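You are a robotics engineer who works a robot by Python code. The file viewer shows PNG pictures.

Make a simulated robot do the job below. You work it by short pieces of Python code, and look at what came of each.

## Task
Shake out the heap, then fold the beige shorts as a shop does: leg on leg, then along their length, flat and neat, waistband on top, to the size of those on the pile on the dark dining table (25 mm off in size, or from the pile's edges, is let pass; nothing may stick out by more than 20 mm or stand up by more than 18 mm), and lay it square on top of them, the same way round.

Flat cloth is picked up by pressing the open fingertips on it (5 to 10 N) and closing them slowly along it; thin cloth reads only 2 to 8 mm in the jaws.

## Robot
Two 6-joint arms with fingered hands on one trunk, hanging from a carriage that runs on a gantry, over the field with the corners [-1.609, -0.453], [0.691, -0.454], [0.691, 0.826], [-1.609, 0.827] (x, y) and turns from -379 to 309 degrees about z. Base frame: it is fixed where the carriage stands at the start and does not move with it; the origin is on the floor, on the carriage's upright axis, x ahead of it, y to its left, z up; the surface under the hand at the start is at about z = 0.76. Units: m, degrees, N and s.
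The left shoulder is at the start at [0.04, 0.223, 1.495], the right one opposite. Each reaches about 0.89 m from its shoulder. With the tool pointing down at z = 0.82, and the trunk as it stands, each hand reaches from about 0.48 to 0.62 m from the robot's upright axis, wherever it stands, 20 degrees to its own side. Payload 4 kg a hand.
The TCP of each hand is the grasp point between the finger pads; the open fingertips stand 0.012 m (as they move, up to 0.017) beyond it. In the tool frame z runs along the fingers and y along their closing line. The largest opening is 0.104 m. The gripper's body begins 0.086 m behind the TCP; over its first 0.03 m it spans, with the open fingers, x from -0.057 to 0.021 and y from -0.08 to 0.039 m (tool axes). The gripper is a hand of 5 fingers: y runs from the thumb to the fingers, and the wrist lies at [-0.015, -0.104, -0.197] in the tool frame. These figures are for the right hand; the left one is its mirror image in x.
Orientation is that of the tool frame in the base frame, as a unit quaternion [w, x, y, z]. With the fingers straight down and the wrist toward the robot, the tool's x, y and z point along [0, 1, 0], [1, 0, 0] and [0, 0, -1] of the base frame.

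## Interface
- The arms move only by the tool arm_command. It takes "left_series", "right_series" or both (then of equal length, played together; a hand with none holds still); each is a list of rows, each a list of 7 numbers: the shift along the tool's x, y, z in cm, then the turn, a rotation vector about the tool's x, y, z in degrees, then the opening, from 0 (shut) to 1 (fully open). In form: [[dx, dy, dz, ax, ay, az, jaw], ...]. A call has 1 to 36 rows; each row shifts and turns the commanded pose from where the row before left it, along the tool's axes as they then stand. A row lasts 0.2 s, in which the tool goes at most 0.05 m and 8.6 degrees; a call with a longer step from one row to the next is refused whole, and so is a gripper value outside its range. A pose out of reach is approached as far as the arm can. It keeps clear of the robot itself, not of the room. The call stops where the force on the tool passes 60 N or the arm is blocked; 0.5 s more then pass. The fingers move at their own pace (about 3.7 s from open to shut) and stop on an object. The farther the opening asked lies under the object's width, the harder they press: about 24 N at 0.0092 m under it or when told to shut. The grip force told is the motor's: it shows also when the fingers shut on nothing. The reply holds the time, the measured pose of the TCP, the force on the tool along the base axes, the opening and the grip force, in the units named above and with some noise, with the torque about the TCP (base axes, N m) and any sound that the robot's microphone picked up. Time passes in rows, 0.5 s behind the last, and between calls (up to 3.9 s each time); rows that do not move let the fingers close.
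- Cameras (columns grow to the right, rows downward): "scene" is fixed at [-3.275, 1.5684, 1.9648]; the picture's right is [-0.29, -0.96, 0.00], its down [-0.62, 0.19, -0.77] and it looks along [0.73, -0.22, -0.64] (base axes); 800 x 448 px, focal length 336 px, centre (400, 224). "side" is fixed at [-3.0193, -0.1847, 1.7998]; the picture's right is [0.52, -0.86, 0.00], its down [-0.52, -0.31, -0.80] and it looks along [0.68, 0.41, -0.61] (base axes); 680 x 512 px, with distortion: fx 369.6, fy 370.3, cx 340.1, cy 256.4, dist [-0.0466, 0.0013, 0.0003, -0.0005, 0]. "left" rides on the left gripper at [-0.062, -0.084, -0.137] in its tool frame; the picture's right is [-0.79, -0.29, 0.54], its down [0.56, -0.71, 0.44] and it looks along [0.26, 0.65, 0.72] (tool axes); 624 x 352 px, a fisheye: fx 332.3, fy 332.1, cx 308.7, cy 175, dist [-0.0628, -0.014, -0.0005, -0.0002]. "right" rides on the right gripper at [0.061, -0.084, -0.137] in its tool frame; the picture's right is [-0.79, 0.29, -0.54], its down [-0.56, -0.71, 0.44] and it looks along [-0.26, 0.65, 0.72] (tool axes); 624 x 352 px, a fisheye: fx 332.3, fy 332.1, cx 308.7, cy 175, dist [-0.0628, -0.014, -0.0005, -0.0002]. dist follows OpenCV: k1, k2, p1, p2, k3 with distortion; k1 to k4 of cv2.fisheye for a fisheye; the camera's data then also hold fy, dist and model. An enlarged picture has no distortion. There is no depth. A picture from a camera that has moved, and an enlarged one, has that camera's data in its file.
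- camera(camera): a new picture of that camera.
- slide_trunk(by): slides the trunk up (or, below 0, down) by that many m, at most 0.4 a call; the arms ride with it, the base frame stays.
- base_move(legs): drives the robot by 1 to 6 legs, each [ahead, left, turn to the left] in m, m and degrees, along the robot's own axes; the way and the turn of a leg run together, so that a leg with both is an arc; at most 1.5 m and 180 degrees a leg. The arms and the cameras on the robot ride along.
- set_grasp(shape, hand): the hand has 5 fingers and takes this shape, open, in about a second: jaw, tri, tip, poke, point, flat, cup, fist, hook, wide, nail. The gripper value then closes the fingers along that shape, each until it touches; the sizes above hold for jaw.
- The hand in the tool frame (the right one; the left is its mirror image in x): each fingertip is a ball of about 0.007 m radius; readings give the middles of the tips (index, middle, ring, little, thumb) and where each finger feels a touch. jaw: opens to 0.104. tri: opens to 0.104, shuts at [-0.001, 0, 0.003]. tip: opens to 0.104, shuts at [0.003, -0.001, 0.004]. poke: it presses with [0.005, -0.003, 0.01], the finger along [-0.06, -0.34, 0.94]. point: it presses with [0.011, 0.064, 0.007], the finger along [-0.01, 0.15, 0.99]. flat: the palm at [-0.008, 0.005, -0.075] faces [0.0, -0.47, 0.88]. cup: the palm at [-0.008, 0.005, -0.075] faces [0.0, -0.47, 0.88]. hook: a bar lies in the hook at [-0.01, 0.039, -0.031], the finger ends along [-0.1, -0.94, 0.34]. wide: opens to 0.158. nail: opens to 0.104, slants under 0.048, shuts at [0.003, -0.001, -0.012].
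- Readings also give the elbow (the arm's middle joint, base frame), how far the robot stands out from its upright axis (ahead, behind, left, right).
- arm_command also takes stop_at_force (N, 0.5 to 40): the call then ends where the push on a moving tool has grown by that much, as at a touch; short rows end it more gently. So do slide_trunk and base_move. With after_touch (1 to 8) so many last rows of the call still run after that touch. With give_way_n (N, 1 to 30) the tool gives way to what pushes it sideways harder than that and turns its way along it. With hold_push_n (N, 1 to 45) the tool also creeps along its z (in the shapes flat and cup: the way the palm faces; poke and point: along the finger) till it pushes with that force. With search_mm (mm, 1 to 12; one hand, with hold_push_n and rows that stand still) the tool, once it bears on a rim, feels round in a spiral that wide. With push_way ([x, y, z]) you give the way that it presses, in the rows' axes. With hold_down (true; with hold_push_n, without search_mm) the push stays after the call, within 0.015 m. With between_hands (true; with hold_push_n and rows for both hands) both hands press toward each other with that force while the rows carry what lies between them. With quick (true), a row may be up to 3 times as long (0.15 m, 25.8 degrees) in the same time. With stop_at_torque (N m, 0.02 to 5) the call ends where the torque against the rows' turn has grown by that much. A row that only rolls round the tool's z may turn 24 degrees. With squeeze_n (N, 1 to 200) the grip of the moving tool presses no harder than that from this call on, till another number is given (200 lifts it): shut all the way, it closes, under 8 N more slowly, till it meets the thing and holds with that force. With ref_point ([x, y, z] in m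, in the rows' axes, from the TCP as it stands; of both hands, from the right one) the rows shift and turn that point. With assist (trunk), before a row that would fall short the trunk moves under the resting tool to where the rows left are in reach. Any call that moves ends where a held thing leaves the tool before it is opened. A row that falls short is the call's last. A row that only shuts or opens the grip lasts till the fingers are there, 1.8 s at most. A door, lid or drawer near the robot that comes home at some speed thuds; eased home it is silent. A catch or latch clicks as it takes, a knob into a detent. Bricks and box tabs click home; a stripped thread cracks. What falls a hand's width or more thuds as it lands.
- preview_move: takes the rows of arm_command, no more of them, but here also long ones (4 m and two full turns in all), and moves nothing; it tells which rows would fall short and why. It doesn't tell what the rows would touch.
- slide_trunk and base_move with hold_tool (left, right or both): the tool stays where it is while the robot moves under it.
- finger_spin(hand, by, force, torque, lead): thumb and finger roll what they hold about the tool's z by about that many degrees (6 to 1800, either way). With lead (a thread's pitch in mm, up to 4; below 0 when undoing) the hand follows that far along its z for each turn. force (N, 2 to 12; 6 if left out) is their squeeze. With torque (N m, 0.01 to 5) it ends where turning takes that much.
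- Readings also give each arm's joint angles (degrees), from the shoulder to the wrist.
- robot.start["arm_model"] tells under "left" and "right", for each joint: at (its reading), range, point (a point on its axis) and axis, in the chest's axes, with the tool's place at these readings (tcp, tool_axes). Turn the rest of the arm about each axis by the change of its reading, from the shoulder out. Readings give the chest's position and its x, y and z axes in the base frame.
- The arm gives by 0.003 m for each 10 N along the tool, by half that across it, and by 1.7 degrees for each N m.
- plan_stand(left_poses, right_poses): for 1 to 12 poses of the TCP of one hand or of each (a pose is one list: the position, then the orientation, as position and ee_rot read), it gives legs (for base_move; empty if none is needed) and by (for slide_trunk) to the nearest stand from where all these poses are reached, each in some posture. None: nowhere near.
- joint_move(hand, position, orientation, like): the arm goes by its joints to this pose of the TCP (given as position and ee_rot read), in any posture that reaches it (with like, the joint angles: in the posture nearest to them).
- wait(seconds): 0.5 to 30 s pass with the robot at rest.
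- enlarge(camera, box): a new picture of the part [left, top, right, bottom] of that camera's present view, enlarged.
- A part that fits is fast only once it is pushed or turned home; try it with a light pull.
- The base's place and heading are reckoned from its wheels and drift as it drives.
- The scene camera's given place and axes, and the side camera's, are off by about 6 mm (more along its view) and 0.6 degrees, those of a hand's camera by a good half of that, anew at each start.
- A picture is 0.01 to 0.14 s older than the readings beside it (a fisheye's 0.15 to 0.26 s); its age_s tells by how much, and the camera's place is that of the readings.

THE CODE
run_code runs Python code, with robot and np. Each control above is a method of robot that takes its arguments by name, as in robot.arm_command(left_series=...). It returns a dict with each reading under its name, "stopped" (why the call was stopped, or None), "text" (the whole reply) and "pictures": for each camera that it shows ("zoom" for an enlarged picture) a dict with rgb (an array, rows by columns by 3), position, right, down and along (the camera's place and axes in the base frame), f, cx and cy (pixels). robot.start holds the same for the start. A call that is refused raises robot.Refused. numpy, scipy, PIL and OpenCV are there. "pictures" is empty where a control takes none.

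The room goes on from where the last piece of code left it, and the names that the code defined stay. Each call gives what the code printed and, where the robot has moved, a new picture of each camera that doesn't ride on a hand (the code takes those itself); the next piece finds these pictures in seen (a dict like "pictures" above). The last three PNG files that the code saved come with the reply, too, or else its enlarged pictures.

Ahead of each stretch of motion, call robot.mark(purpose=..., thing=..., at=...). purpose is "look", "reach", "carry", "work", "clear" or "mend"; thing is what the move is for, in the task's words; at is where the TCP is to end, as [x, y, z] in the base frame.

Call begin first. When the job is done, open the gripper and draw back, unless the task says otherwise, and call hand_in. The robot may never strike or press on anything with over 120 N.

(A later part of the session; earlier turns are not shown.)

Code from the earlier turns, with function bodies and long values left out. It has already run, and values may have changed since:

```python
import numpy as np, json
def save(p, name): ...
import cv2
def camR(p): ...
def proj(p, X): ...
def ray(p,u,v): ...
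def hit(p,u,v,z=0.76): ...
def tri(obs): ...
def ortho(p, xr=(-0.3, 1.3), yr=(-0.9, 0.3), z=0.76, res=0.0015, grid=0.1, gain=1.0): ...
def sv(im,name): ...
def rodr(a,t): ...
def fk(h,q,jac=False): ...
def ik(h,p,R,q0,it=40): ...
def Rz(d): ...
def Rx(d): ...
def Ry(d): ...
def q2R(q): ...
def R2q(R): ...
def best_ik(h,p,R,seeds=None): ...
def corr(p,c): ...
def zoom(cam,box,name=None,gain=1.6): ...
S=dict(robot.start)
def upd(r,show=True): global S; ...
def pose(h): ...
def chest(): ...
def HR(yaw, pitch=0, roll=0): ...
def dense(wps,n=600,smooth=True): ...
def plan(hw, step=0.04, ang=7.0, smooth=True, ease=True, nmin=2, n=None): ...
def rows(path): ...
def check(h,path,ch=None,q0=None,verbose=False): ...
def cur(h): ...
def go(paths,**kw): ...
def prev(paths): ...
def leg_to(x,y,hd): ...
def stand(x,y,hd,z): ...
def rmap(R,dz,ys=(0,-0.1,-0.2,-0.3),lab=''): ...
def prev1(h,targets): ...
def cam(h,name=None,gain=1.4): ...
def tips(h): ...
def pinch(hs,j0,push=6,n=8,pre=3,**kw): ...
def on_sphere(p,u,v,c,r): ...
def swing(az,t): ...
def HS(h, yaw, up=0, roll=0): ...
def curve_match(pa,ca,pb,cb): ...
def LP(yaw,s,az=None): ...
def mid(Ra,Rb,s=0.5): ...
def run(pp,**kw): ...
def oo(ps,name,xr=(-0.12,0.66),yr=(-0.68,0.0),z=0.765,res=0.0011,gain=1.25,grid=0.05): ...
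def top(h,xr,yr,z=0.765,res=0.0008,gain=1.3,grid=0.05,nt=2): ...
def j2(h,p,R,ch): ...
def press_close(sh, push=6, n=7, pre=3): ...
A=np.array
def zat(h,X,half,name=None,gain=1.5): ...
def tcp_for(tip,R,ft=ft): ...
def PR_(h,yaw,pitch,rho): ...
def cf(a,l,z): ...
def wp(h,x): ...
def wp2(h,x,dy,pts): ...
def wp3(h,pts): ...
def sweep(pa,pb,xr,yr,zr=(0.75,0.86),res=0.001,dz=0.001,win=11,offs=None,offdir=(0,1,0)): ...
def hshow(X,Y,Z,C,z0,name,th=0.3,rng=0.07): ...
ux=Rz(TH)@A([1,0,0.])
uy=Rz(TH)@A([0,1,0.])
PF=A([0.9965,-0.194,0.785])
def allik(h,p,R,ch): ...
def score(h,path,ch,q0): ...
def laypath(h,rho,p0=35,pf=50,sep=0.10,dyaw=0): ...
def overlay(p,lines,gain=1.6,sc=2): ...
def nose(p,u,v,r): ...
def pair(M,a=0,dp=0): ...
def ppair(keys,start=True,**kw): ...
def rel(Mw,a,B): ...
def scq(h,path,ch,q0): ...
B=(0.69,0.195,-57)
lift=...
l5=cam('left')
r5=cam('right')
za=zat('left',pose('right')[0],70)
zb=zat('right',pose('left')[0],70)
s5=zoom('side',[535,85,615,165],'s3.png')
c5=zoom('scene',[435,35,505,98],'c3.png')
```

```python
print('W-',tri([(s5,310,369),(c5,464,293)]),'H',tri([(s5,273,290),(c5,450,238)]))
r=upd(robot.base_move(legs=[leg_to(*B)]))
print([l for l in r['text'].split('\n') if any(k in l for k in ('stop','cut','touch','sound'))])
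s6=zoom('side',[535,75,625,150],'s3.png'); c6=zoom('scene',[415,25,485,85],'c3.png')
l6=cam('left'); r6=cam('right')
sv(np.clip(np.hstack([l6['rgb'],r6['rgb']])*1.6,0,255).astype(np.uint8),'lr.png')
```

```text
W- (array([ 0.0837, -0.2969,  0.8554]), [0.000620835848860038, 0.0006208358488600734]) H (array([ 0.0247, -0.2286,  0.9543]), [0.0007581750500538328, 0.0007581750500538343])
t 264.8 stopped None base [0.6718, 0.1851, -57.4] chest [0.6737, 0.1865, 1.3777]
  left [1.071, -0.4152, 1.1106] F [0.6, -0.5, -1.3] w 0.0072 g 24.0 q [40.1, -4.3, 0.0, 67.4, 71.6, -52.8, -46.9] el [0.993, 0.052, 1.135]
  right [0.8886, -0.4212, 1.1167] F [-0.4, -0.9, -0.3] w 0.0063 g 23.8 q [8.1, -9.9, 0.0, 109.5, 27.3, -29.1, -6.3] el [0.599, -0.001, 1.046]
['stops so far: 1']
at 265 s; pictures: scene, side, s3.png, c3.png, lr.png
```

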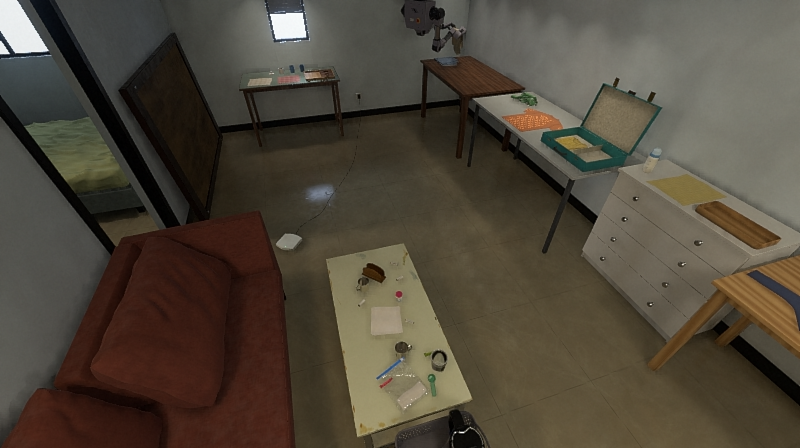

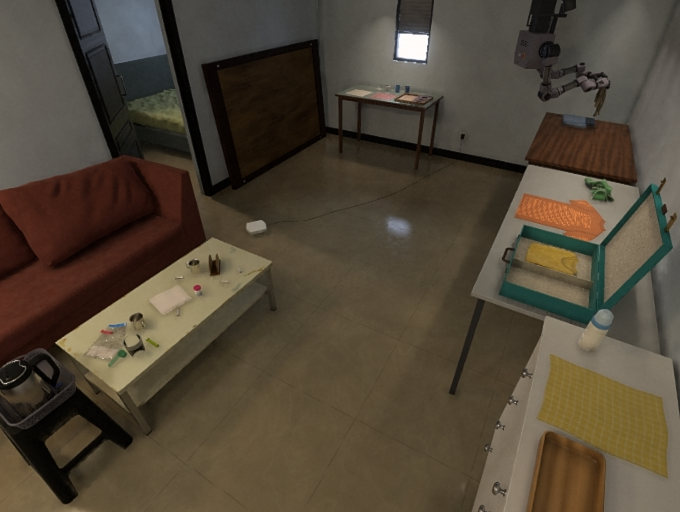

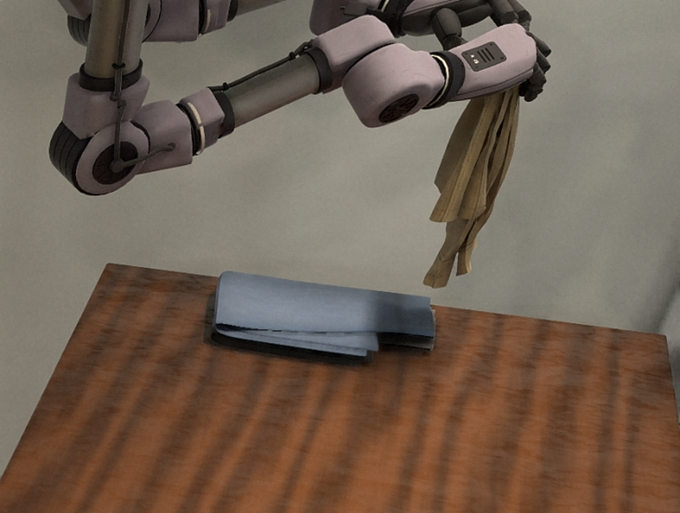

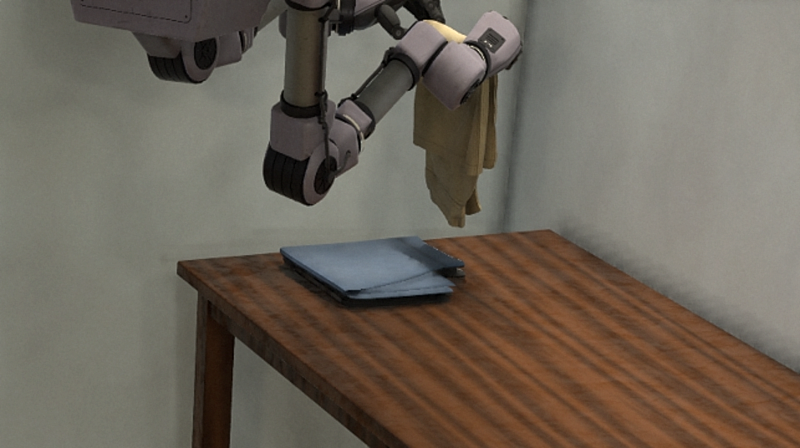

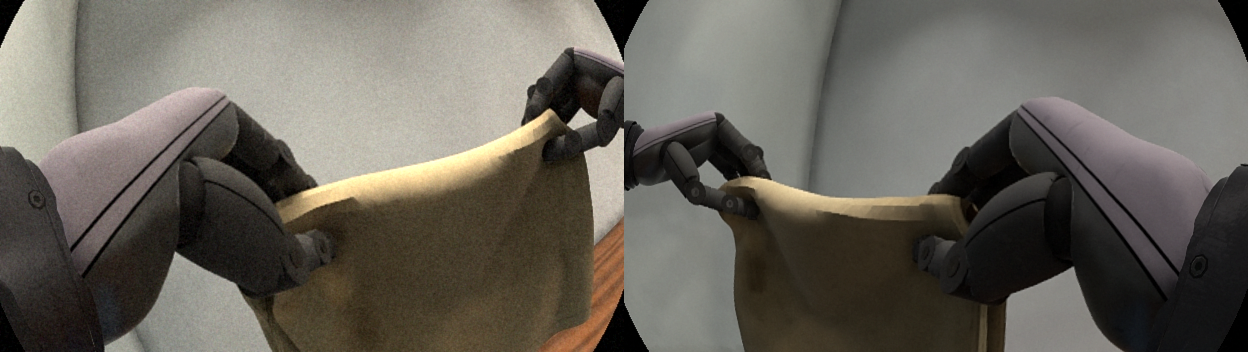

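```python
print(r['text'][-700:])
TT=np.vstack([tips('left'),tips('right')])
PILE=A([[0.858,-0.201,0.785],[1.135,-0.187,0.785],[1.148,-0.4536,0.78],[0.964,-0.4635,0.78],[0.843,-0.39,0.778]])
def seg(P,n=12): 
    P=A(P); return np.vstack([np.linspace(P[i],P[(i+1)%len(P)],n) for i in range(len(P))])
def overlay(p,lines,gain=1.6,sc=2,rad=1):
    im=cv2.resize(np.clip(p['rgb']*gain,0,255).astype(np.uint8),None,fx=sc,fy=sc,interpolation=cv2.INTER_CUBIC)
    for P,col in lines:
        uv=proj(p,A(P))
        for u in uv.reshape(-1,2):
            if np.isfinite(u).all() and abs(u).max()<3000: cv2.circle(im,(int(round((u[0]+.5)*sc-.5)),int(round((u[1]+.5)*sc-.5))),rad,col,-1)
    return im
sa=zoom('side',[575,62,620,100]); ca=zoom('scene',[438,15,478,50])
EL=A([S['left_elbow'],S['right_elbow']])
sv(np.hstack([overlay(sa,[(TT,(255,0,0))],sc=1,rad=3,gain=2.0)[:500],overlay(ca,[(TT,(255,0,0))],sc=1,rad=3,gain=2.0)[:500]]),'a.png')
sb=zoom('side',[555,105,605,140]); cb=zoom('scene',[432,52,466,72])
sv(overlay(sb,[(seg(PILE),(255,0,0))],sc=1,rad=1),'b.png'); sv(overlay(cb,[(seg(PILE),(255,0,0))],sc=1,rad=1),'c.png')
```

```text
: [0.339, 0.825, 0.246, 0.378]
right_contact_force: [-0.4, -0.9, -0.3]
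right_moment: [0.09, 0.12, 0.19]
right_gripper_width: 0.0063
right_grasp_force: 23.8
right_shape: jaw
right_fingertips: [[0.007, 0.0152, 0.0053], [-0.0102, 0.0131, 0.0049], [-0.0256, 0.0067, 0.0016], [-0.044, 0.0055, -0.0127], [0.0025, -0.0026, 0.0002]]
right_joint angles: [8.1, -9.9, 0.0, 109.5, 27.3, -29.1, -6.3]
right_elbow: [0.599, -0.001, 1.046]
trunk travel left (down, up): [-0.551, 0.249]
robot x, y, heading: [0.6718, 0.1851, -57.4]
stands out: [0.77, 0.09, 0.28, 0.29]
chest position: [0.6737, 0.1865, 1.3777]
chest axes: [[0.5366, -0.8438, -0.0001], [0.8438, 0.5366, 0.0002], [-0.0001, -0.0002, 1.0]]
stops so far: 1
Traceback (most recent call last):
  File "code131", line 15, in <module>
    sv(np.hstack([overlay(sa,[(TT,(255,0,0))],sc=1,rad=3,gain=2.0)[:500],overlay(ca,[(TT,(255,0,0))],sc=1,rad=3,gain=2.0)[:500]]),'a.png')
       ~~~~~~~~~^^^^^^^^^^^^^^^^^^^^^^^^^^^^^^^^^^^^^^^^^^^^^^^^^^^^^^^^^^^^^^^^^^^^^^^^^^^^^^^^^^^^^^^^^^^^^^^^^^^^^^^^^^^^^^^^^
ValueError: all the input array dimensions except for the concatenation axis must match exactly, but along dimension 0, the array at index 0 has size 500 and the array at index 1 has size 448
at 266 s; pictures: 434_zoom.png, 435_zoom.png
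```

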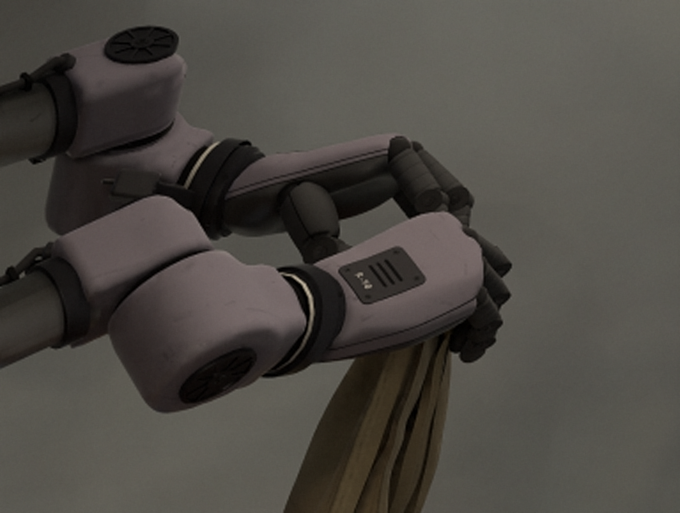

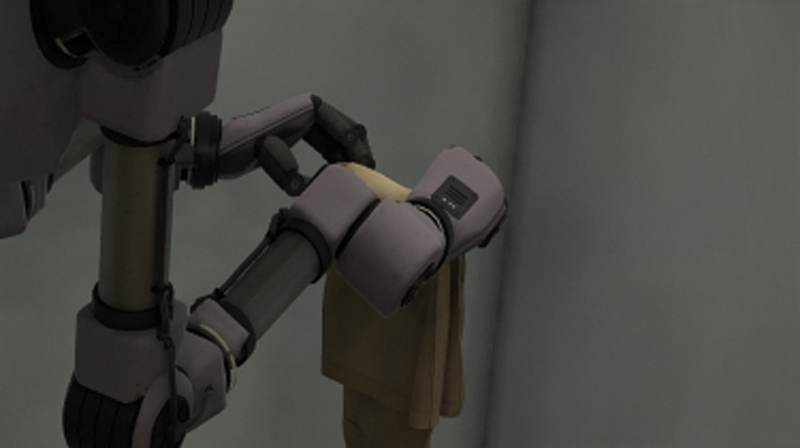

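```python
sv(np.hstack([overlay(sa,[(TT,(255,0,0))],sc=1,rad=3,gain=2.2)[:448],overlay(ca,[(TT,(255,0,0))],sc=1,rad=3,gain=2.2)[:448]]),'a.png')
sb=zoom('side',[555,105,605,140]); cb=zoom('scene',[432,52,466,72])
sv(overlay(sb,[(seg(PILE),(255,0,0))],sc=1,rad=1),'b.png'); sv(overlay(cb,[(seg(PILE),(255,0,0))],sc=1,rad=1),'c.png')
```

```text
at 266 s; pictures: a.png, b.png, c.png
```

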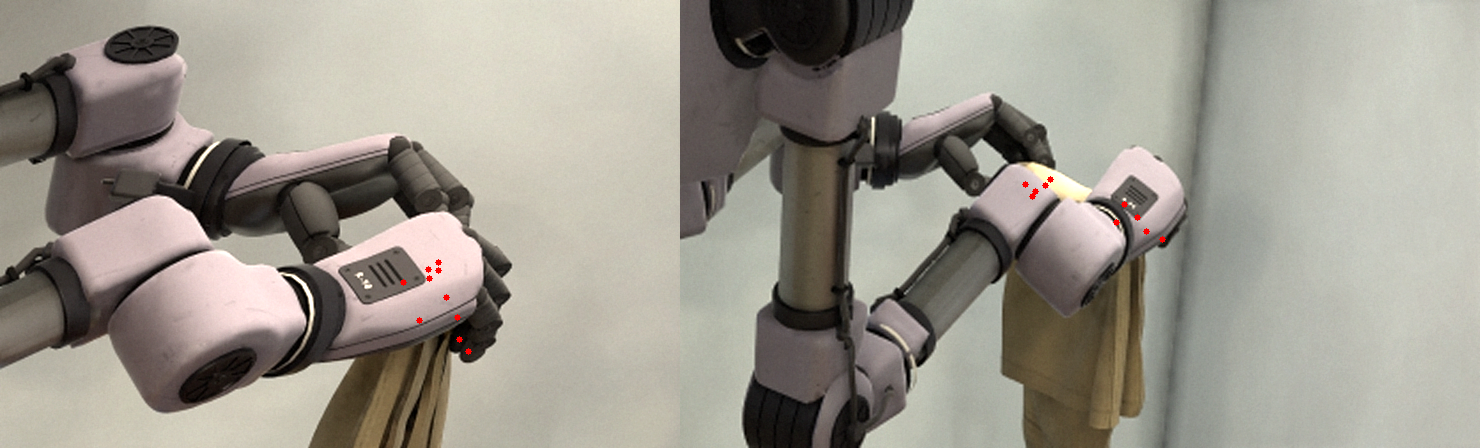

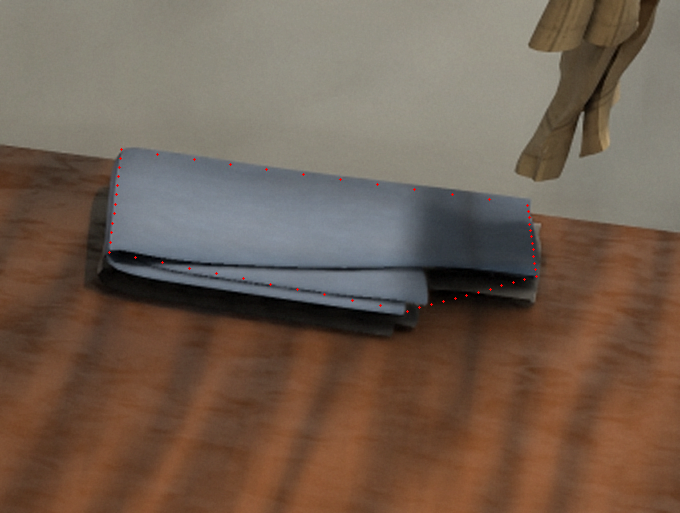

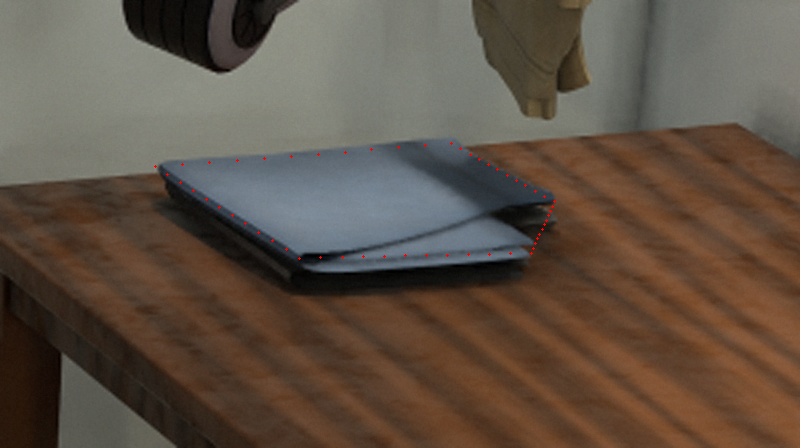

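```python
def keysL(far=-0.295,u0=-0.005,dp0=8,dp1=8,a=0.7,uf=None):
    uf=u0 if uf is None else uf
    K=[(far+0.015,0.268,dp0,uf),(far,0.24,dp0,uf),(far*0.65-0.195*0.35,0.205,dp0,(uf+u0)/2),(-0.195,0.164,dp0,u0),(-0.15,0.149,(dp0+dp1)/2,u0),(-0.11,0.123,dp1,u0),(-0.07,0.088,dp1,u0),(-0.021,0.032,dp1*0.6,u0)]
    return [(PF+u*ux+dy*uy+A([0,0,dz]),a,dp) for dy,dz,dp,u in K]
bx,by,bh=S['robot x, y, heading']
for dby,dh in ((0,0),(-0.03,0),(-0.03,3),(-0.05,2)):
  for cz in (1.378,1.34,1.31):
    o=[]
    for far in (-0.27,-0.285,-0.30):
        keys=keysL(far); ch=stand(bx+0.002,by+dby,bh+dh,cz)
        sl,_=scq('left',[pair(*k)['left'] for k in keys],ch,[46,-4,0,61,63,-53,-39]); sr,Q=scq('right',[pair(*k)['right'] for k in keys],ch,[16,-10,0,102,25,-35,2])
        o.append((round(float(sl),1),round(float(sr),1)))
    print(dby,dh,cz,o,Q[:,1].min().round(1),np.abs(Q[:,5]).min().round(1))
```

```text
0 0 1.378 [(-99.0, 3.4), (-99.0, 3.4), (-99.0, 3.4)] -6.6 14.6
0 0 1.34 [(-99.0, -1.5), (-99.0, -1.5), (-99.0, -1.5)] -11.5 16.4
0 0 1.31 [(4.3, -5.6), (-99.0, -5.6), (-99.0, -5.6)] -15.6 18.4
-0.03 0 1.378 [(-99.0, 0.5), (-99.0, 1.1), (-99.0, 1.1)] -8.9 15.1
-0.03 0 1.34 [(11.2, -4.5), (3.4, -4.5), (-99.0, -4.5)] -14.5 17.4
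-0.03 0 1.31 [(15.7, -9.0), (11.3, -9.0), (3.6, -9.0)] -19.0 20.3
-0.03 3 1.378 [(-99.0, 3.0), (-99.0, 3.0), (-99.0, 3.0)] -7.0 12.1
-0.03 3 1.34 [(4.8, -1.9), (-99.0, -1.9), (-99.0, -1.9)] -11.9 14.6
-0.03 3 1.31 [(11.8, -6.6), (4.9, -6.6), (-99.0, -6.6)] -16.6 16.9
-0.05 2 1.378 [(5.7, -0.0), (-99.0, 1.0), (-99.0, 1.0)] -9.0 13.6
-0.05 2 1.34 [(14.3, -4.9), (9.5, -4.9), (-99.0, -4.9)] -14.9 16.4
-0.05 2 1.31 [(15.1, -9.7), (14.5, -9.7), (9.7, -9.7)] -19.7 19.5
at 266 s; pictures: none, as the robot has not moved
```

```python
def hp(h,M,a,dp,drho=0,dyaw=0):
    p,R,_=pair(M,a,dp)[h]
    return (p,Rz(dyaw)@R@Ry(drho if h=='right' else -drho),0)
def q_at(h,pose_,ch,q0):
    c,Rc=ch; q,e,mg=ik(h,Rc.T@(pose_[0]-c),Rc.T@pose_[1],A(q0,float),it=60); return q if e<1e-3 else None
for dby,dh,cz in ((0,0,1.34),(0,0,1.31),(-0.03,0,1.34),(-0.04,0,1.35),(-0.04,2,1.34)):
    ch=stand(bx+0.002,by+dby,bh+dh,cz); keys=keysL(-0.295); print(dby,dh,cz)
    for drho in (0,-10):
        o=[]
        for dp in (-25,-15,-5,8,20):
            q=q_at('left',hp('left',keys[1][0],0.7,dp,drho),ch,[50,-8,0,50,60,-40,-50]); o.append(None if q is None else (int(q[0]),int(q[1]),int(q[3])))
        print('  L far',drho,o)
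    for drho,dp in ((0,8),(0,18),(6,8),(6,18)):
        o=[]; q=[16,-10,0,102,25,-35,2]
        for k in keys:
            q=q_at('right',hp('right',k[0],0.7,dp,drho),ch,q); o.append((int(q[0]),int(q[1]),int(q[5])))
        print('  R',drho,dp,o)
```

```text
0 0 1.34
  L far 0 [None, None, None, None, None]
  L far -10 [None, None, (65, -7, 19), None, None]
  R 0 8 [(16, -5, -23), (18, -2, -19), (12, -4, -17), (3, -7, -16), (-3, -10, -16), (-8, -11, -16), (-11, -9, -18), (-12, -7, -28)]
  R 0 18 [(15, -2, -17), (17, 1, -15), (12, 0, -15), (3, 0, -16), (-2, -3, -17), (-6, -4, -21), (-9, -5, -28), (-9, -6, -40)]
  R 6 8 [(17, 0, -23), (19, 1, -21), (13, 0, -19), (4, -2, -19), (-1, -5, -19), (-6, -6, -20), (-9, -5, -23), (-10, -5, -33)]
  R 6 18 [(16, 2, -20), (19, 5, -20), (14, 5, -20), (5, 2, -22), (0, 0, -23), (-4, -1, -26), (-7, -3, -32), (-7, -4, -44)]
0 0 1.31
  L far 0 [None, None, None, None, None]
  L far -10 [None, (69, -10, 20), (58, -9, 37), (54, -6, 38), None]
  R 0 8 [(18, -5, -26), (19, -3, -22), (13, -5, -20), (3, -10, -19), (-3, -14, -19), (-8, -15, -19), (-13, -14, -18), (-16, -10, -23)]
  R 0 18 [(16, -3, -20), (18, 0, -17), (12, -2, -16), (2, -4, -15), (-3, -7, -16), (-8, -7, -18), (-11, -7, -23), (-13, -7, -34)]
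  R 6 8 [(18, -1, -26), (19, 0, -23), (13, -1, -21), (4, -5, -20), (-2, -8, -21), (-7, -10, -21), (-11, -9, -21), (-14, -7, -28)]
  R 6 18 [(17, 0, -21), (19, 3, -20), (13, 2, -19), (4, 0, -19), (-1, -2, -20), (-6, -3, -23), (-9, -4, -27), (-11, -5, -38)]
-0.03 0 1.34
  L far 0 [None, None, (62, -3, 24), None, None]
  L far -10 [(64, -10, 28), (54, -9, 43), (49, -8, 49), (46, -5, 49), (51, -1, 31)]
  R 0 8 [(12, -8, -24), (14, -5, -20), (8, -7, -18), (0, -11, -17), (-7, -14, -18), (-12, -14, -18), (-15, -12, -19), (-16, -10, -29)]
  R 0 18 [(11, -5, -18), (13, -2, -16), (8, -2, -15), (0, -3, -16), (-6, -6, -18), (-10, -6, -22), (-13, -7, -29), (-13, -8, -41)]
  R 6 8 [(13, -4, -24), (14, -1, -21), (9, -2, -20), (0, -5, -19), (-6, -8, -20), (-10, -9, -21), (-13, -8, -24), (-14, -8, -34)]
  R 6 18 [(12, 0, -20), (14, 2, -19), (9, 2, -19), (1, 0, -21), (-4, -2, -23), (-8, -4, -27), (-11, -5, -33), (-11, -6, -45)]
-0.04 0 1.35
  L far 0 [None, (61, -5, 27), (56, -3, 33), None, None]
  L far -10 [(59, -10, 35), (51, -9, 47), (47, -8, 52), (44, -5, 51), (47, -1, 36)]
  R 0 8 [(11, -9, -23), (12, -6, -20), (6, -8, -18), (-2, -11, -17), (-8, -14, -17), (-13, -13, -18), (-16, -11, -20), (-16, -10, -32)]
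  R 0 18 [(10, -6, -18), (11, -2, -16), (6, -2, -15), (-1, -3, -17), (-7, -5, -19), (-11, -6, -24), (-13, -8, -31), (-12, -9, -44)]
  R 6 8 [(11, -4, -24), (13, -1, -21), (7, -3, -19), (-1, -5, -19), (-7, -8, -20), (-11, -8, -21), (-14, -8, -25), (-14, -8, -36)]
  R 6 18 [(11, -1, -20), (13, 2, -19), (8, 2, -20), (0, 0, -22), (-5, -2, -24), (-9, -4, -28), (-11, -5, -35), (-11, -7, -47)]
-0.04 2 1.34
  L far 0 [None, None, (60, -5, 26), None, None]
  L far -10 [(63, -12, 29), (54, -11, 44), (49, -10, 50), (46, -7, 49), (50, -3, 33)]
  R 0 8 [(10, -7, -23), (11, -4, -19), (5, -6, -17), (-3, -10, -15), (-9, -13, -16), (-14, -13, -16), (-17, -10, -18), (-18, -9, -30)]
  R 0 18 [(9, -4, -17), (10, -1, -14), (5, -1, -13), (-3, -2, -14), (-8, -4, -16), (-12, -5, -21), (-15, -6, -29), (-14, -8, -42)]
  R 6 8 [(10, -2, -23), (11, 0, -20), (6, -1, -18), (-2, -4, -17), (-8, -7, -18), (-12, -8, -19), (-15, -7, -23), (-16, -7, -34)]
  R 6 18 [(9, 0, -19), (11, 4, -17), (6, 3, -17), (-1, 1, -19), (-6, -1, -21), (-10, -2, -26), (-13, -4, -33), (-13, -6, -45)]
at 266 s; pictures: none, as the robot has not moved
```

```python
def jp(h,q,ch):
    c,Rc=ch; return A(fk(h,A(q,float),True)[3])@Rc.T+c
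J=jp('right',S['right_joint angles'],chest()); print(J.round(3))
def circ(p,X,r):
    d=A(X)-A(p['position']); d/=np.linalg.norm(d); a=np.cross(d,[0,0,1]); a/=np.linalg.norm(a); b=np.cross(d,a)
    return [A(X)+r*(a*np.cos(t)+b*np.sin(t)) for t in np.radians(np.arange(0,360,8))]
ims=[]
for p in (sa,ca):
    ims.append(overlay(p,[(J[-2:],(255,0,0)),(circ(p,J[-1],0.05),(0,255,0)),(circ(p,J[-2],0.05),(0,255,255))],sc=1,rad=2,gain=2.2)[:448])
sv(np.hstack(ims),'a.png')
ch=stand(bx+0.002,by,bh,1.315); keys=keysL(-0.29)
for drho,dp in ((0,0),(0,5),(0,10),(0,15),(5,0),(5,5),(5,10)):
    q=q_at('right',hp('right',keys[-1][0],0.7,dp,drho),ch,[-13,-7,0,75,130,-30,-110]); print(drho,dp,q.round(),jp('right',q,ch)[-2:].round(3).tolist())
```

```text
[[ 0.567  0.071  1.378]
 [ 0.507  0.033  1.378]
 [ 0.599 -0.001  1.046]
 [ 0.652 -0.087  1.065]
 [ 0.708 -0.29   1.127]
 [ 0.748 -0.328  1.13 ]]
0 0 [-17. -15.   0.  97. 100. -18. -83.] [[0.72, -0.094, 0.849], [0.76, -0.131, 0.847]]
0 5 [ -16.  -11.    0.   93.  122.  -21. -106.] [[0.72, -0.092, 0.837], [0.76, -0.129, 0.839]]
0 10 [ -15.   -9.    0.   88.  137.  -26. -122.] [[0.72, -0.091, 0.825], [0.76, -0.128, 0.83]]
0 15 [ -14.   -8.    0.   83.  145.  -32. -132.] [[0.72, -0.091, 0.813], [0.76, -0.127, 0.821]]
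5 0 [-16. -11.   0.  94. 109. -22. -86.] [[0.711, -0.105, 0.839], [0.754, -0.14, 0.839]]
5 5 [ -15.   -9.    0.   90.  125.  -25. -103.] [[0.711, -0.103, 0.828], [0.754, -0.138, 0.831]]
5 10 [ -13.   -7.    0.   86.  136.  -30. -116.] [[0.711, -0.103, 0.817], [0.754, -0.138, 0.823]]
at 266 s; pictures: a.png
```

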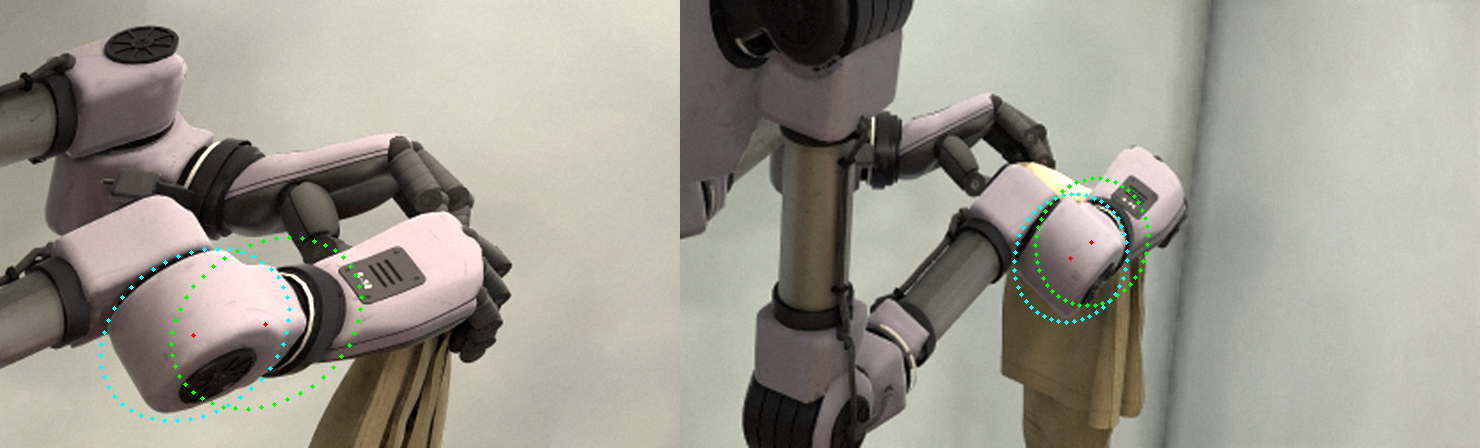

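```python
DZ=0.063; FAR=-0.292; U0=-0.005; AA=0.7
def kp(dy,dz,u=U0): return PF+u*ux+dy*uy+A([0,0,dz])
def key(dy,dz,dpl,drl,dpr,drr,u=U0,a=AA,off=0):
    M=kp(dy,dz+off,u); return {'left':hp('left',M,a,dpl,drl),'right':hp('right',M,a,dpr,drr)}
def pk(ks,start=True,**kw): return plan({h:([cur(h)] if start else [])+[k[h] for k in ks] for h in ('left','right')},**kw)
out=pk([key(FAR,0.242,2,-9,16,0,u=-0.008,off=DZ)],step=0.013,ang=3)
print(len(out['left']),robot.preview_move(**{h+'_series':rows(p) for h,p in out.items()})['text'][:300])
for h in out: print(check(h,out[h]))
def layk(off=0): return [key(-0.258,0.207,4,-6,18,0,u=-0.006,off=off),key(-0.195,0.165,8,0,18,0,off=off),key(-0.15,0.149,10,0,18,0,off=off),key(-0.11,0.123,10,0,18,1,off=off),key(-0.07,0.088,8,0,15,2,off=off),key(-0.021,0.034,4,0,8,3,off=off)]
sim=pk([key(FAR,0.242,2,-9,16,0,u=-0.008,off=DZ)]+layk(DZ),step=0.025)
print(len(sim['left']),robot.preview_move(**{h+'_series':rows(p) for h,p in sim.items()})['text'][:600])
for h in sim: print(check(h,sim[h],verbose=True))
```

```text
9 every row is in reach
left fingertips at the last pose, as now bent (base frame): [[1.086, -0.494, 1.096], [1.102, -0.494, 1.09], [1.118, -0.49, 1.085], [1.139, -0.485, 1.09], [1.089, -0.478, 1.085]]
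right fingertips at the last pose, as now bent (base frame): [[0.923, -0.496, 1.105], [0.913, -0.507
{'margin': np.float64(15.3), 'err': np.float64(0.0001), 'dq': np.float64(5.2), 'q': array([ 55.5,  -7.7,   0. ,  39.7,  66.1, -41.3, -55.6]), 'elmin': array([ 0.993, -0.004,  1.135]), 'elmax': array([1.005, 0.053, 1.21 ])}
{'margin': np.float64(13.0), 'err': np.float64(0.0001), 'dq': np.float64(5.7), 'q': array([ 17.8,  -1.5,   0. ,  91.7,  55.9, -18.2, -32. ]), 'elmin': array([ 0.587, -0.075,  1.046]), 'elmax': array([ 0.599, -0.001,  1.059])}
21 every row is in reach
left fingertips at the last pose, as now bent (base frame): [[1.075, -0.223, 0.889], [1.091, -0.225, 0.882], [1.106, -0.222, 0.874], [1.128, -0.22, 0.876], [1.08, -0.207, 0.877]]
right fingertips at the last pose, as now bent (base frame): [[0.912, -0.227, 0.896], [0.903, -0.237, 0.886], [0.89, -0.243, 0.876], [0.869, -0.25, 0.873], [0.903, -0.216, 0.883]]
[ 1.071 -0.415  1.111] [ 40.  -4.   0.  67.  72. -53. -47.] 0.0
[ 1.073 -0.423  1.11 ] [ 42.  -5.   0.  65.  71. -52. -48.] 0.0
[ 1.077 -0.439  1.109] [ 45.  -5.   0.  59.  71. -50. -50.] 0.0
[ 1.084 -0.46   1.105] [ 50.  -6.   0.  51.  70. -47. -53.] 0.0001
[ 1.092 -0.478  1.096] [ 55.  -7.   0.  40.  70. -43. -57.] 0.0
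[ 1.093 -0.474  1.077] [ 54.  -7.   0.  39.  70. -42. -59.] 0.0
[ 1.093 -0.457  1.061] [ 50.  -5.   0.  44.  72. -44. -60.] 0.0001
[ 1.093 -0.438  1.046] [ 47.  -4.   0.  47.  76. -46. -62.] 0.0
[ 1.093 -0.419  1.031] [ 44.  -2.   0.  49.  81. -48. -64.] 0.0
[ 1.092 -0.399  1.019] [ 41.  -0.   0.  51.  86. -51. -67.] 0.0
[ 1.091 -0.378  1.008] [ 37.   1.   0.  54.  90. -52. -68.] 0.0
[ 1.09  -0.356  1.001] [ 33.   3.   0.  60.  91. -53. -67.] 0.0
[ 1.089 -0.334  0.992] [ 29.   4.   0.  64.  93. -53. -68.] 0.0
[ 1.088 -0.314  0.98 ] [ 26.   5.   0.  67.  95. -54. -68.] 0.0
[ 1.087 -0.295  0.965] [ 23.   7.   0.  69.  96. -54. -70.] 0.0
[ 1.086 -0.277  0.95 ] [ 20.   8.   0.  70.  97. -54. -70.] 0.0
[ 1.085 -0.26   0.934] [ 18.   9.   0.  70.  99. -55. -71.] 0.0
[ 1.085 -0.243  0.917] [ 16.  10.   0.  70.  99. -55. -72.] 0.0
[ 1.084 -0.227  0.9  ] [ 15.  11.   0.  70. 100. -55. -73.] 0.0
[ 1.083 -0.216  0.887] [ 14.  11.   0.  69. 101. -56. -74.] 0.0
[ 1.083 -0.211  0.88 ] [ 14.  12.   0.  68. 101. -56. -75.] 0.0001
{'margin': np.float64(16.2), 'err': np.float64(0.0001), 'dq': np.float64(10.2), 'q': array([ 13.5,  11.5,   0. ,  68.3, 101.3, -55.7, -74.9]), 'elmin': array([ 0.993, -0.001,  1.057]), 'elmax': array([1.015, 0.218, 1.209])}
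[ 0.889 -0.421  1.117] [  8. -10.   0. 110.  27. -29.  -6.] 0.0
[ 0.891 -0.429  1.116] [  9.  -9.   0. 108.  28. -28.  -7.] 0.0
[ 0.895 -0.445  1.115] [ 12.  -7.   0. 104.  31. -26.  -8.] 0.0
[ 0.903 -0.468  1.11 ] [ 15.  -5.   0.  99.  36. -23. -13.] 0.0
[ 0.911 -0.487  1.1  ] [ 17.  -3.   0.  94.  48. -20. -24.] 0.0001
[ 0.913 -0.483  1.08 ] [ 16.  -1.   0.  92.  61. -17. -38.] 0.0
[ 0.913 -0.465  1.064] [ 14.  -2.   0.  93.  68. -16. -46.] 0.0001
[ 0.913 -0.447  1.049] [ 11.  -2.   0.  94.  74. -16. -53.] 0.0001
[ 0.912 -0.428  1.035] [  8.  -3.   0.  95.  79. -16. -58.] 0.0001
[ 0.911 -0.408  1.022] [  5.  -4.   0.  96.  84. -16. -64.] 0.0001
[ 0.91  -0.387  1.012] [  2.  -5.   0.  98.  88. -16. -70.] 0.0001
[ 0.909 -0.364  1.005] [ -1.  -6.   0. 100.  91. -17. -74.] 0.0001
[ 0.908 -0.343  0.996] [ -4.  -7.   0. 101.  96. -17. -80.] 0.0001
[ 0.907 -0.323  0.983] [ -6.  -7.   0. 100. 105. -18. -88.] 0.0001
[ 0.906 -0.304  0.969] [ -8.  -7.   0.  99. 113. -20. -97.] 0.0001
[ 0.905 -0.286  0.954] [ -10.   -7.    0.   98.  118.  -21. -101.] 0.0001
[ 0.905 -0.268  0.938] [ -11.   -7.    0.   96.  123.  -23. -106.] 0.0
[ 0.904 -0.252  0.921] [ -13.   -8.    0.   94.  125.  -24. -107.] 0.0
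[ 0.903 -0.236  0.903] [ -14.   -8.    0.   92.  127.  -25. -109.] 0.0
[ 0.902 -0.225  0.89 ] [ -14.   -9.    0.   90.  129.  -26. -111.] 0.0
[ 0.902 -0.22   0.884] [ -15.   -9.    0.   89.  130.  -26. -112.] 0.0001
{'margin': np.float64(13.0), 'err': np.float64(0.0001), 'dq': np.float64(14.4), 'q': array([ -14.6,   -8.7,    0. ,   89.1,  130.3,  -26. , -111.7]), 'elmin': array([ 0.521, -0.069,  1.035]), 'elmax': array([0.599, 0.109, 1.059])}
at 266 s; pictures: scene, side
```

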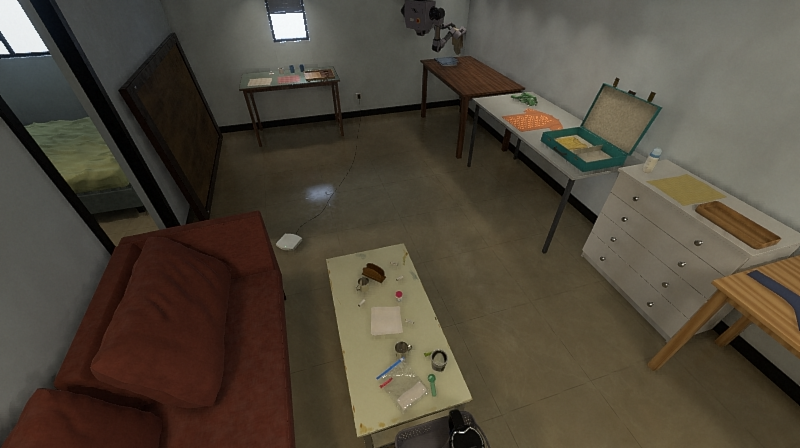

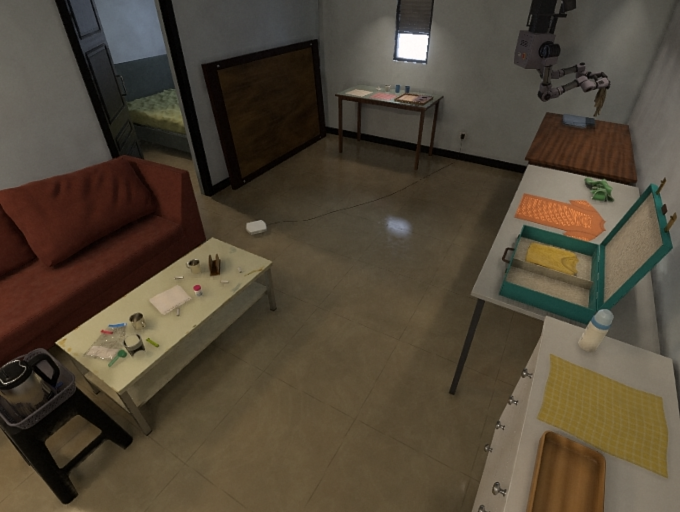

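```python
r=go(out)
r=upd(robot.slide_trunk(by=-DZ))
s7=zoom('side',[555,80,620,135],'s3.png'); c7=zoom('scene',[430,35,480,72],'c3.png')
```

```text
t 268.5 stopped None base [0.6721, 0.185, -57.4] chest [0.6738, 0.1865, 1.3777]
  left [1.0928, -0.4809, 1.0882] F [0.2, -0.4, -1.2] w 0.0072 g 24.1 q [55.4, -7.6, 0.0, 40.0, 66.4, -41.5, -55.7] el [1.005, -0.004, 1.209]
  right [0.9124, -0.4909, 1.0914] F [-0.4, -0.8, -0.2] w 0.0063 g 24.1 q [17.8, -1.4, 0.0, 91.6, 56.5, -17.9, -32.2] el [0.586, -0.075, 1.059]
t 269.8 stopped None base [0.6721, 0.185, -57.4] chest [0.6739, 0.1863, 1.3145]
  left [1.0928, -0.4816, 1.0252] F [-0.2, -0.6, -1.4] w 0.0072 g 23.9 q [55.5, -7.6, 0.0, 39.8, 66.5, -41.4, -55.8] el [1.005, -0.004, 1.146]
  right [0.913, -0.4907, 1.0291] F [-0.6, -1.3, -0.1] w 0.0063 g 24.0 q [17.8, -1.6, 0.0, 91.7, 56.1, -18.0, -31.9] el [0.587, -0.075, 0.996]
at 270 s; pictures: scene, side, s3.png, c3.png
```

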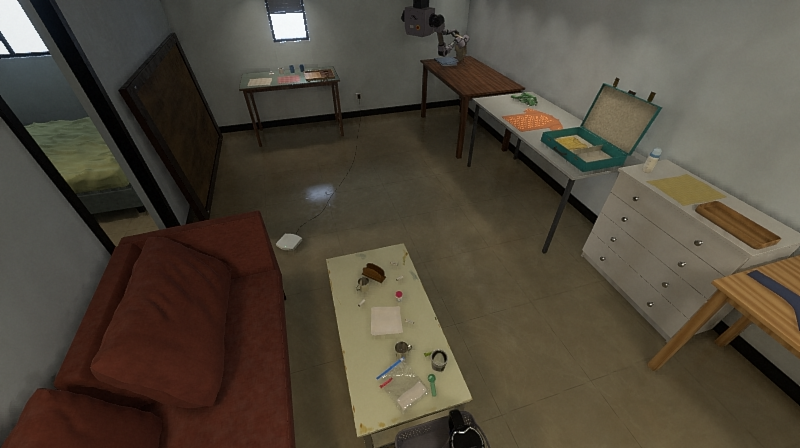

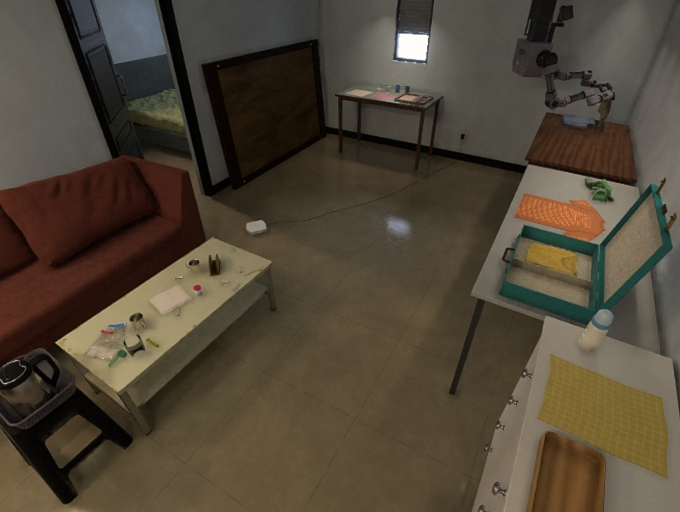

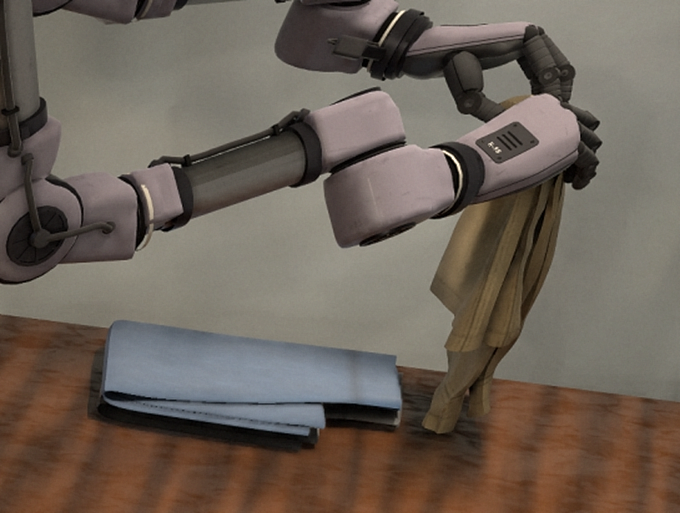

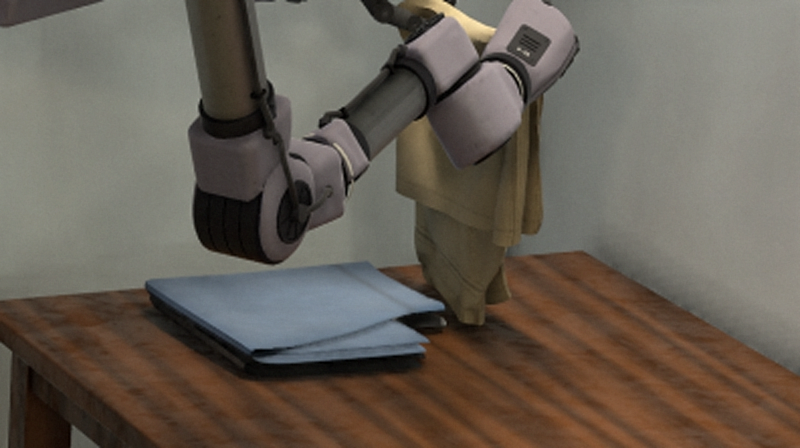

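```python
l1p=pk([key(-0.255,0.238,3,-7,17,0,u=-0.007),key(-0.222,0.216,6,-3,18,0,u=-0.006),key(-0.200,0.180,8,0,18,0)],step=0.016)
print(len(l1p['left']))
r=run(l1p)
s7=zoom('side',[555,80,620,135],'s3.png'); c7=zoom('scene',[430,35,480,72],'c3.png')
l7=cam('left'); r7=cam('right')
sv(np.clip(np.hstack([l7['rgb'],r7['rgb']])*1.6,0,255).astype(np.uint8),'lr.png')
```

```text
11
t 273.2 stopped None base [0.6721, 0.185, -57.4] chest [0.6738, 0.1865, 1.3145]
  left [1.0921, -0.389, 0.9636] F [0.5, -0.7, -1.0] w 0.0072 g 24.0 q [38.6, 0.5, 0.0, 55.5, 86.4, -51.8, -64.3] el [1.014, 0.073, 1.064]
  right [0.9097, -0.3983, 0.966] F [-0.7, -0.9, 0.3] w 0.0063 g 23.5 q [3.7, -5.5, 0.0, 99.4, 77.0, -16.5, -59.1] el [0.563, 0.007, 0.975]
at 274 s; pictures: scene, side, s3.png, c3.png, lr.png
```

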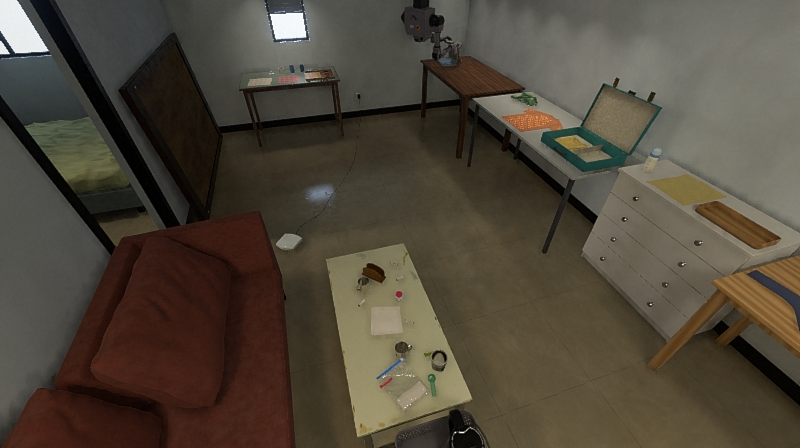

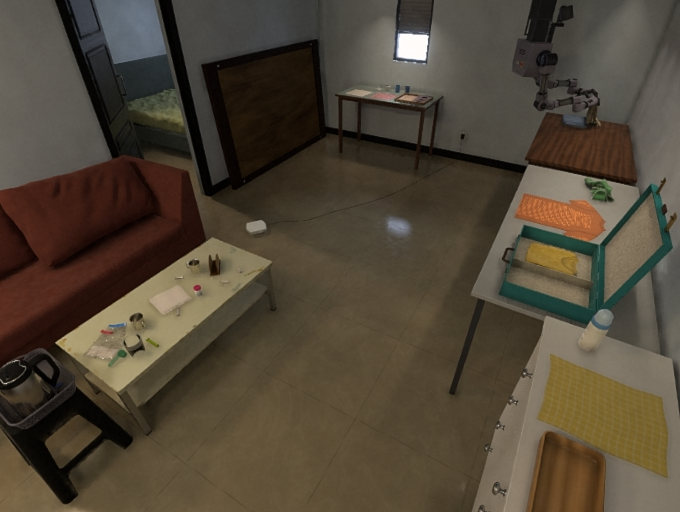

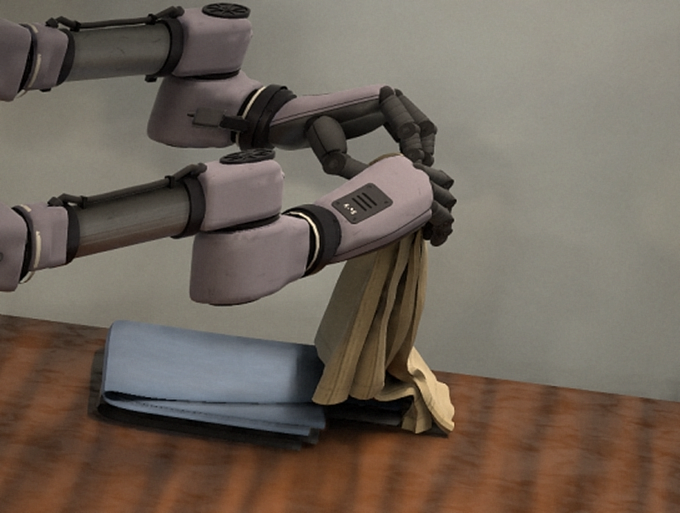

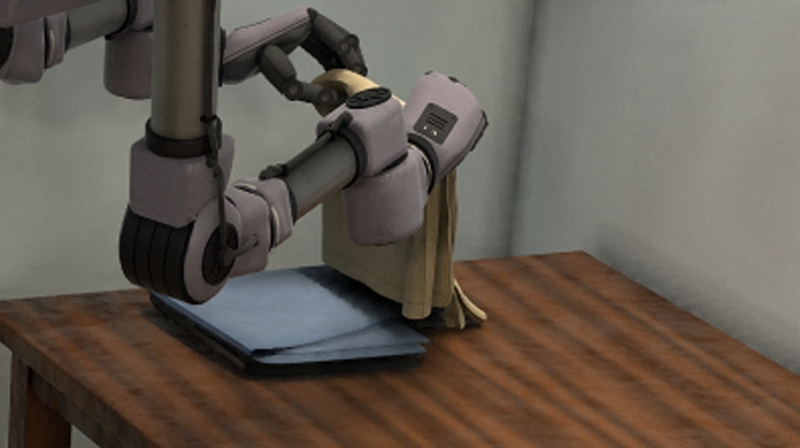

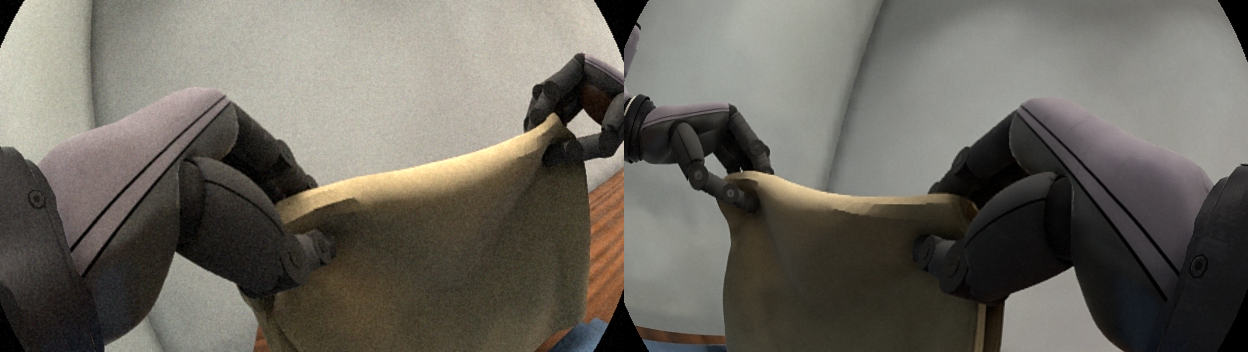

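```python
s8=zoom('side',[578,108,606,132],'s3.png',gain=1.9); c8=zoom('scene',[446,55,466,68],'c3.png',gain=2.0)
print('H',tri([(s7,320,403),(c7,412,319)]),'Hin',tri([(s7,315,343),(c7,324,262)]))
```

```text
H (array([ 0.8837, -0.3897,  0.7963]), [9.196967916747438e-05, 9.196967916726346e-05]) Hin (array([ 1.0855, -0.3754,  0.8029]), [0.0013385113345935331, 0.0013385113345935101])
at 274 s; pictures: s3.png, c3.png
```

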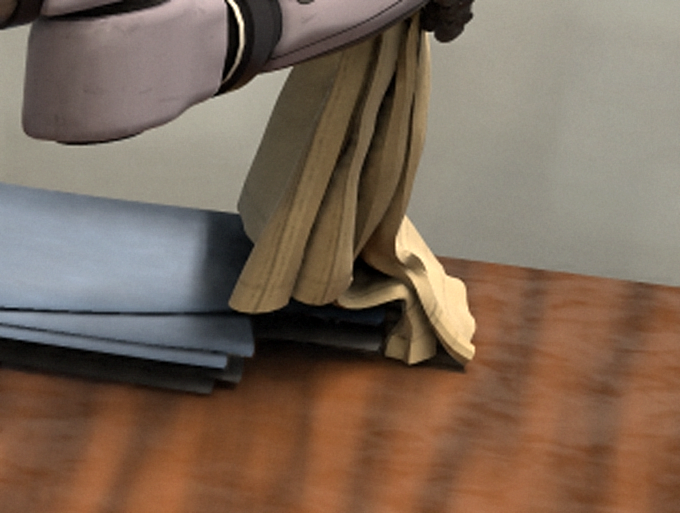

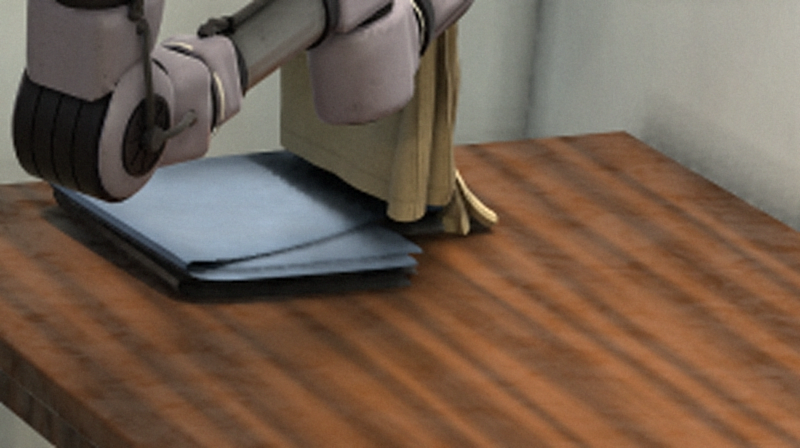

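```python
l2p=pk([key(-0.195,0.163,9,0,18,0),key(-0.15,0.151,10,0,18,0),key(-0.11,0.126,10,0,18,1)],step=0.014)
print(len(l2p['left']))
r=run(l2p)
s8=zoom('side',[563,100,606,134],'s3.png',gain=1.9); c8=zoom('scene',[436,48,468,70],'c3.png',gain=2.0)
l7=cam('left'); r7=cam('right')
sv(np.clip(np.hstack([l7['rgb'],r7['rgb']])*1.6,0,255).astype(np.uint8),'lr.png')
```

```text
12
t 276.6 stopped None base [0.6721, 0.185, -57.4] chest [0.6739, 0.1864, 1.3145]
  left [1.0874, -0.3004, 0.9086] F [0.3, -0.7, -0.8] w 0.0072 g 24.2 q [23.5, 6.3, 0.0, 68.8, 95.5, -54.0, -68.9] el [1.004, 0.154, 1.013]
  right [0.9068, -0.3086, 0.9136] F [-0.6, -1.1, 0.3] w 0.0063 g 23.9 q [-7.6, -6.7, 0.0, 100.2, 109.4, -19.5, -93.0] el [0.533, 0.067, 0.972]
at 277 s; pictures: scene, side, s3.png, c3.png, lr.png
```

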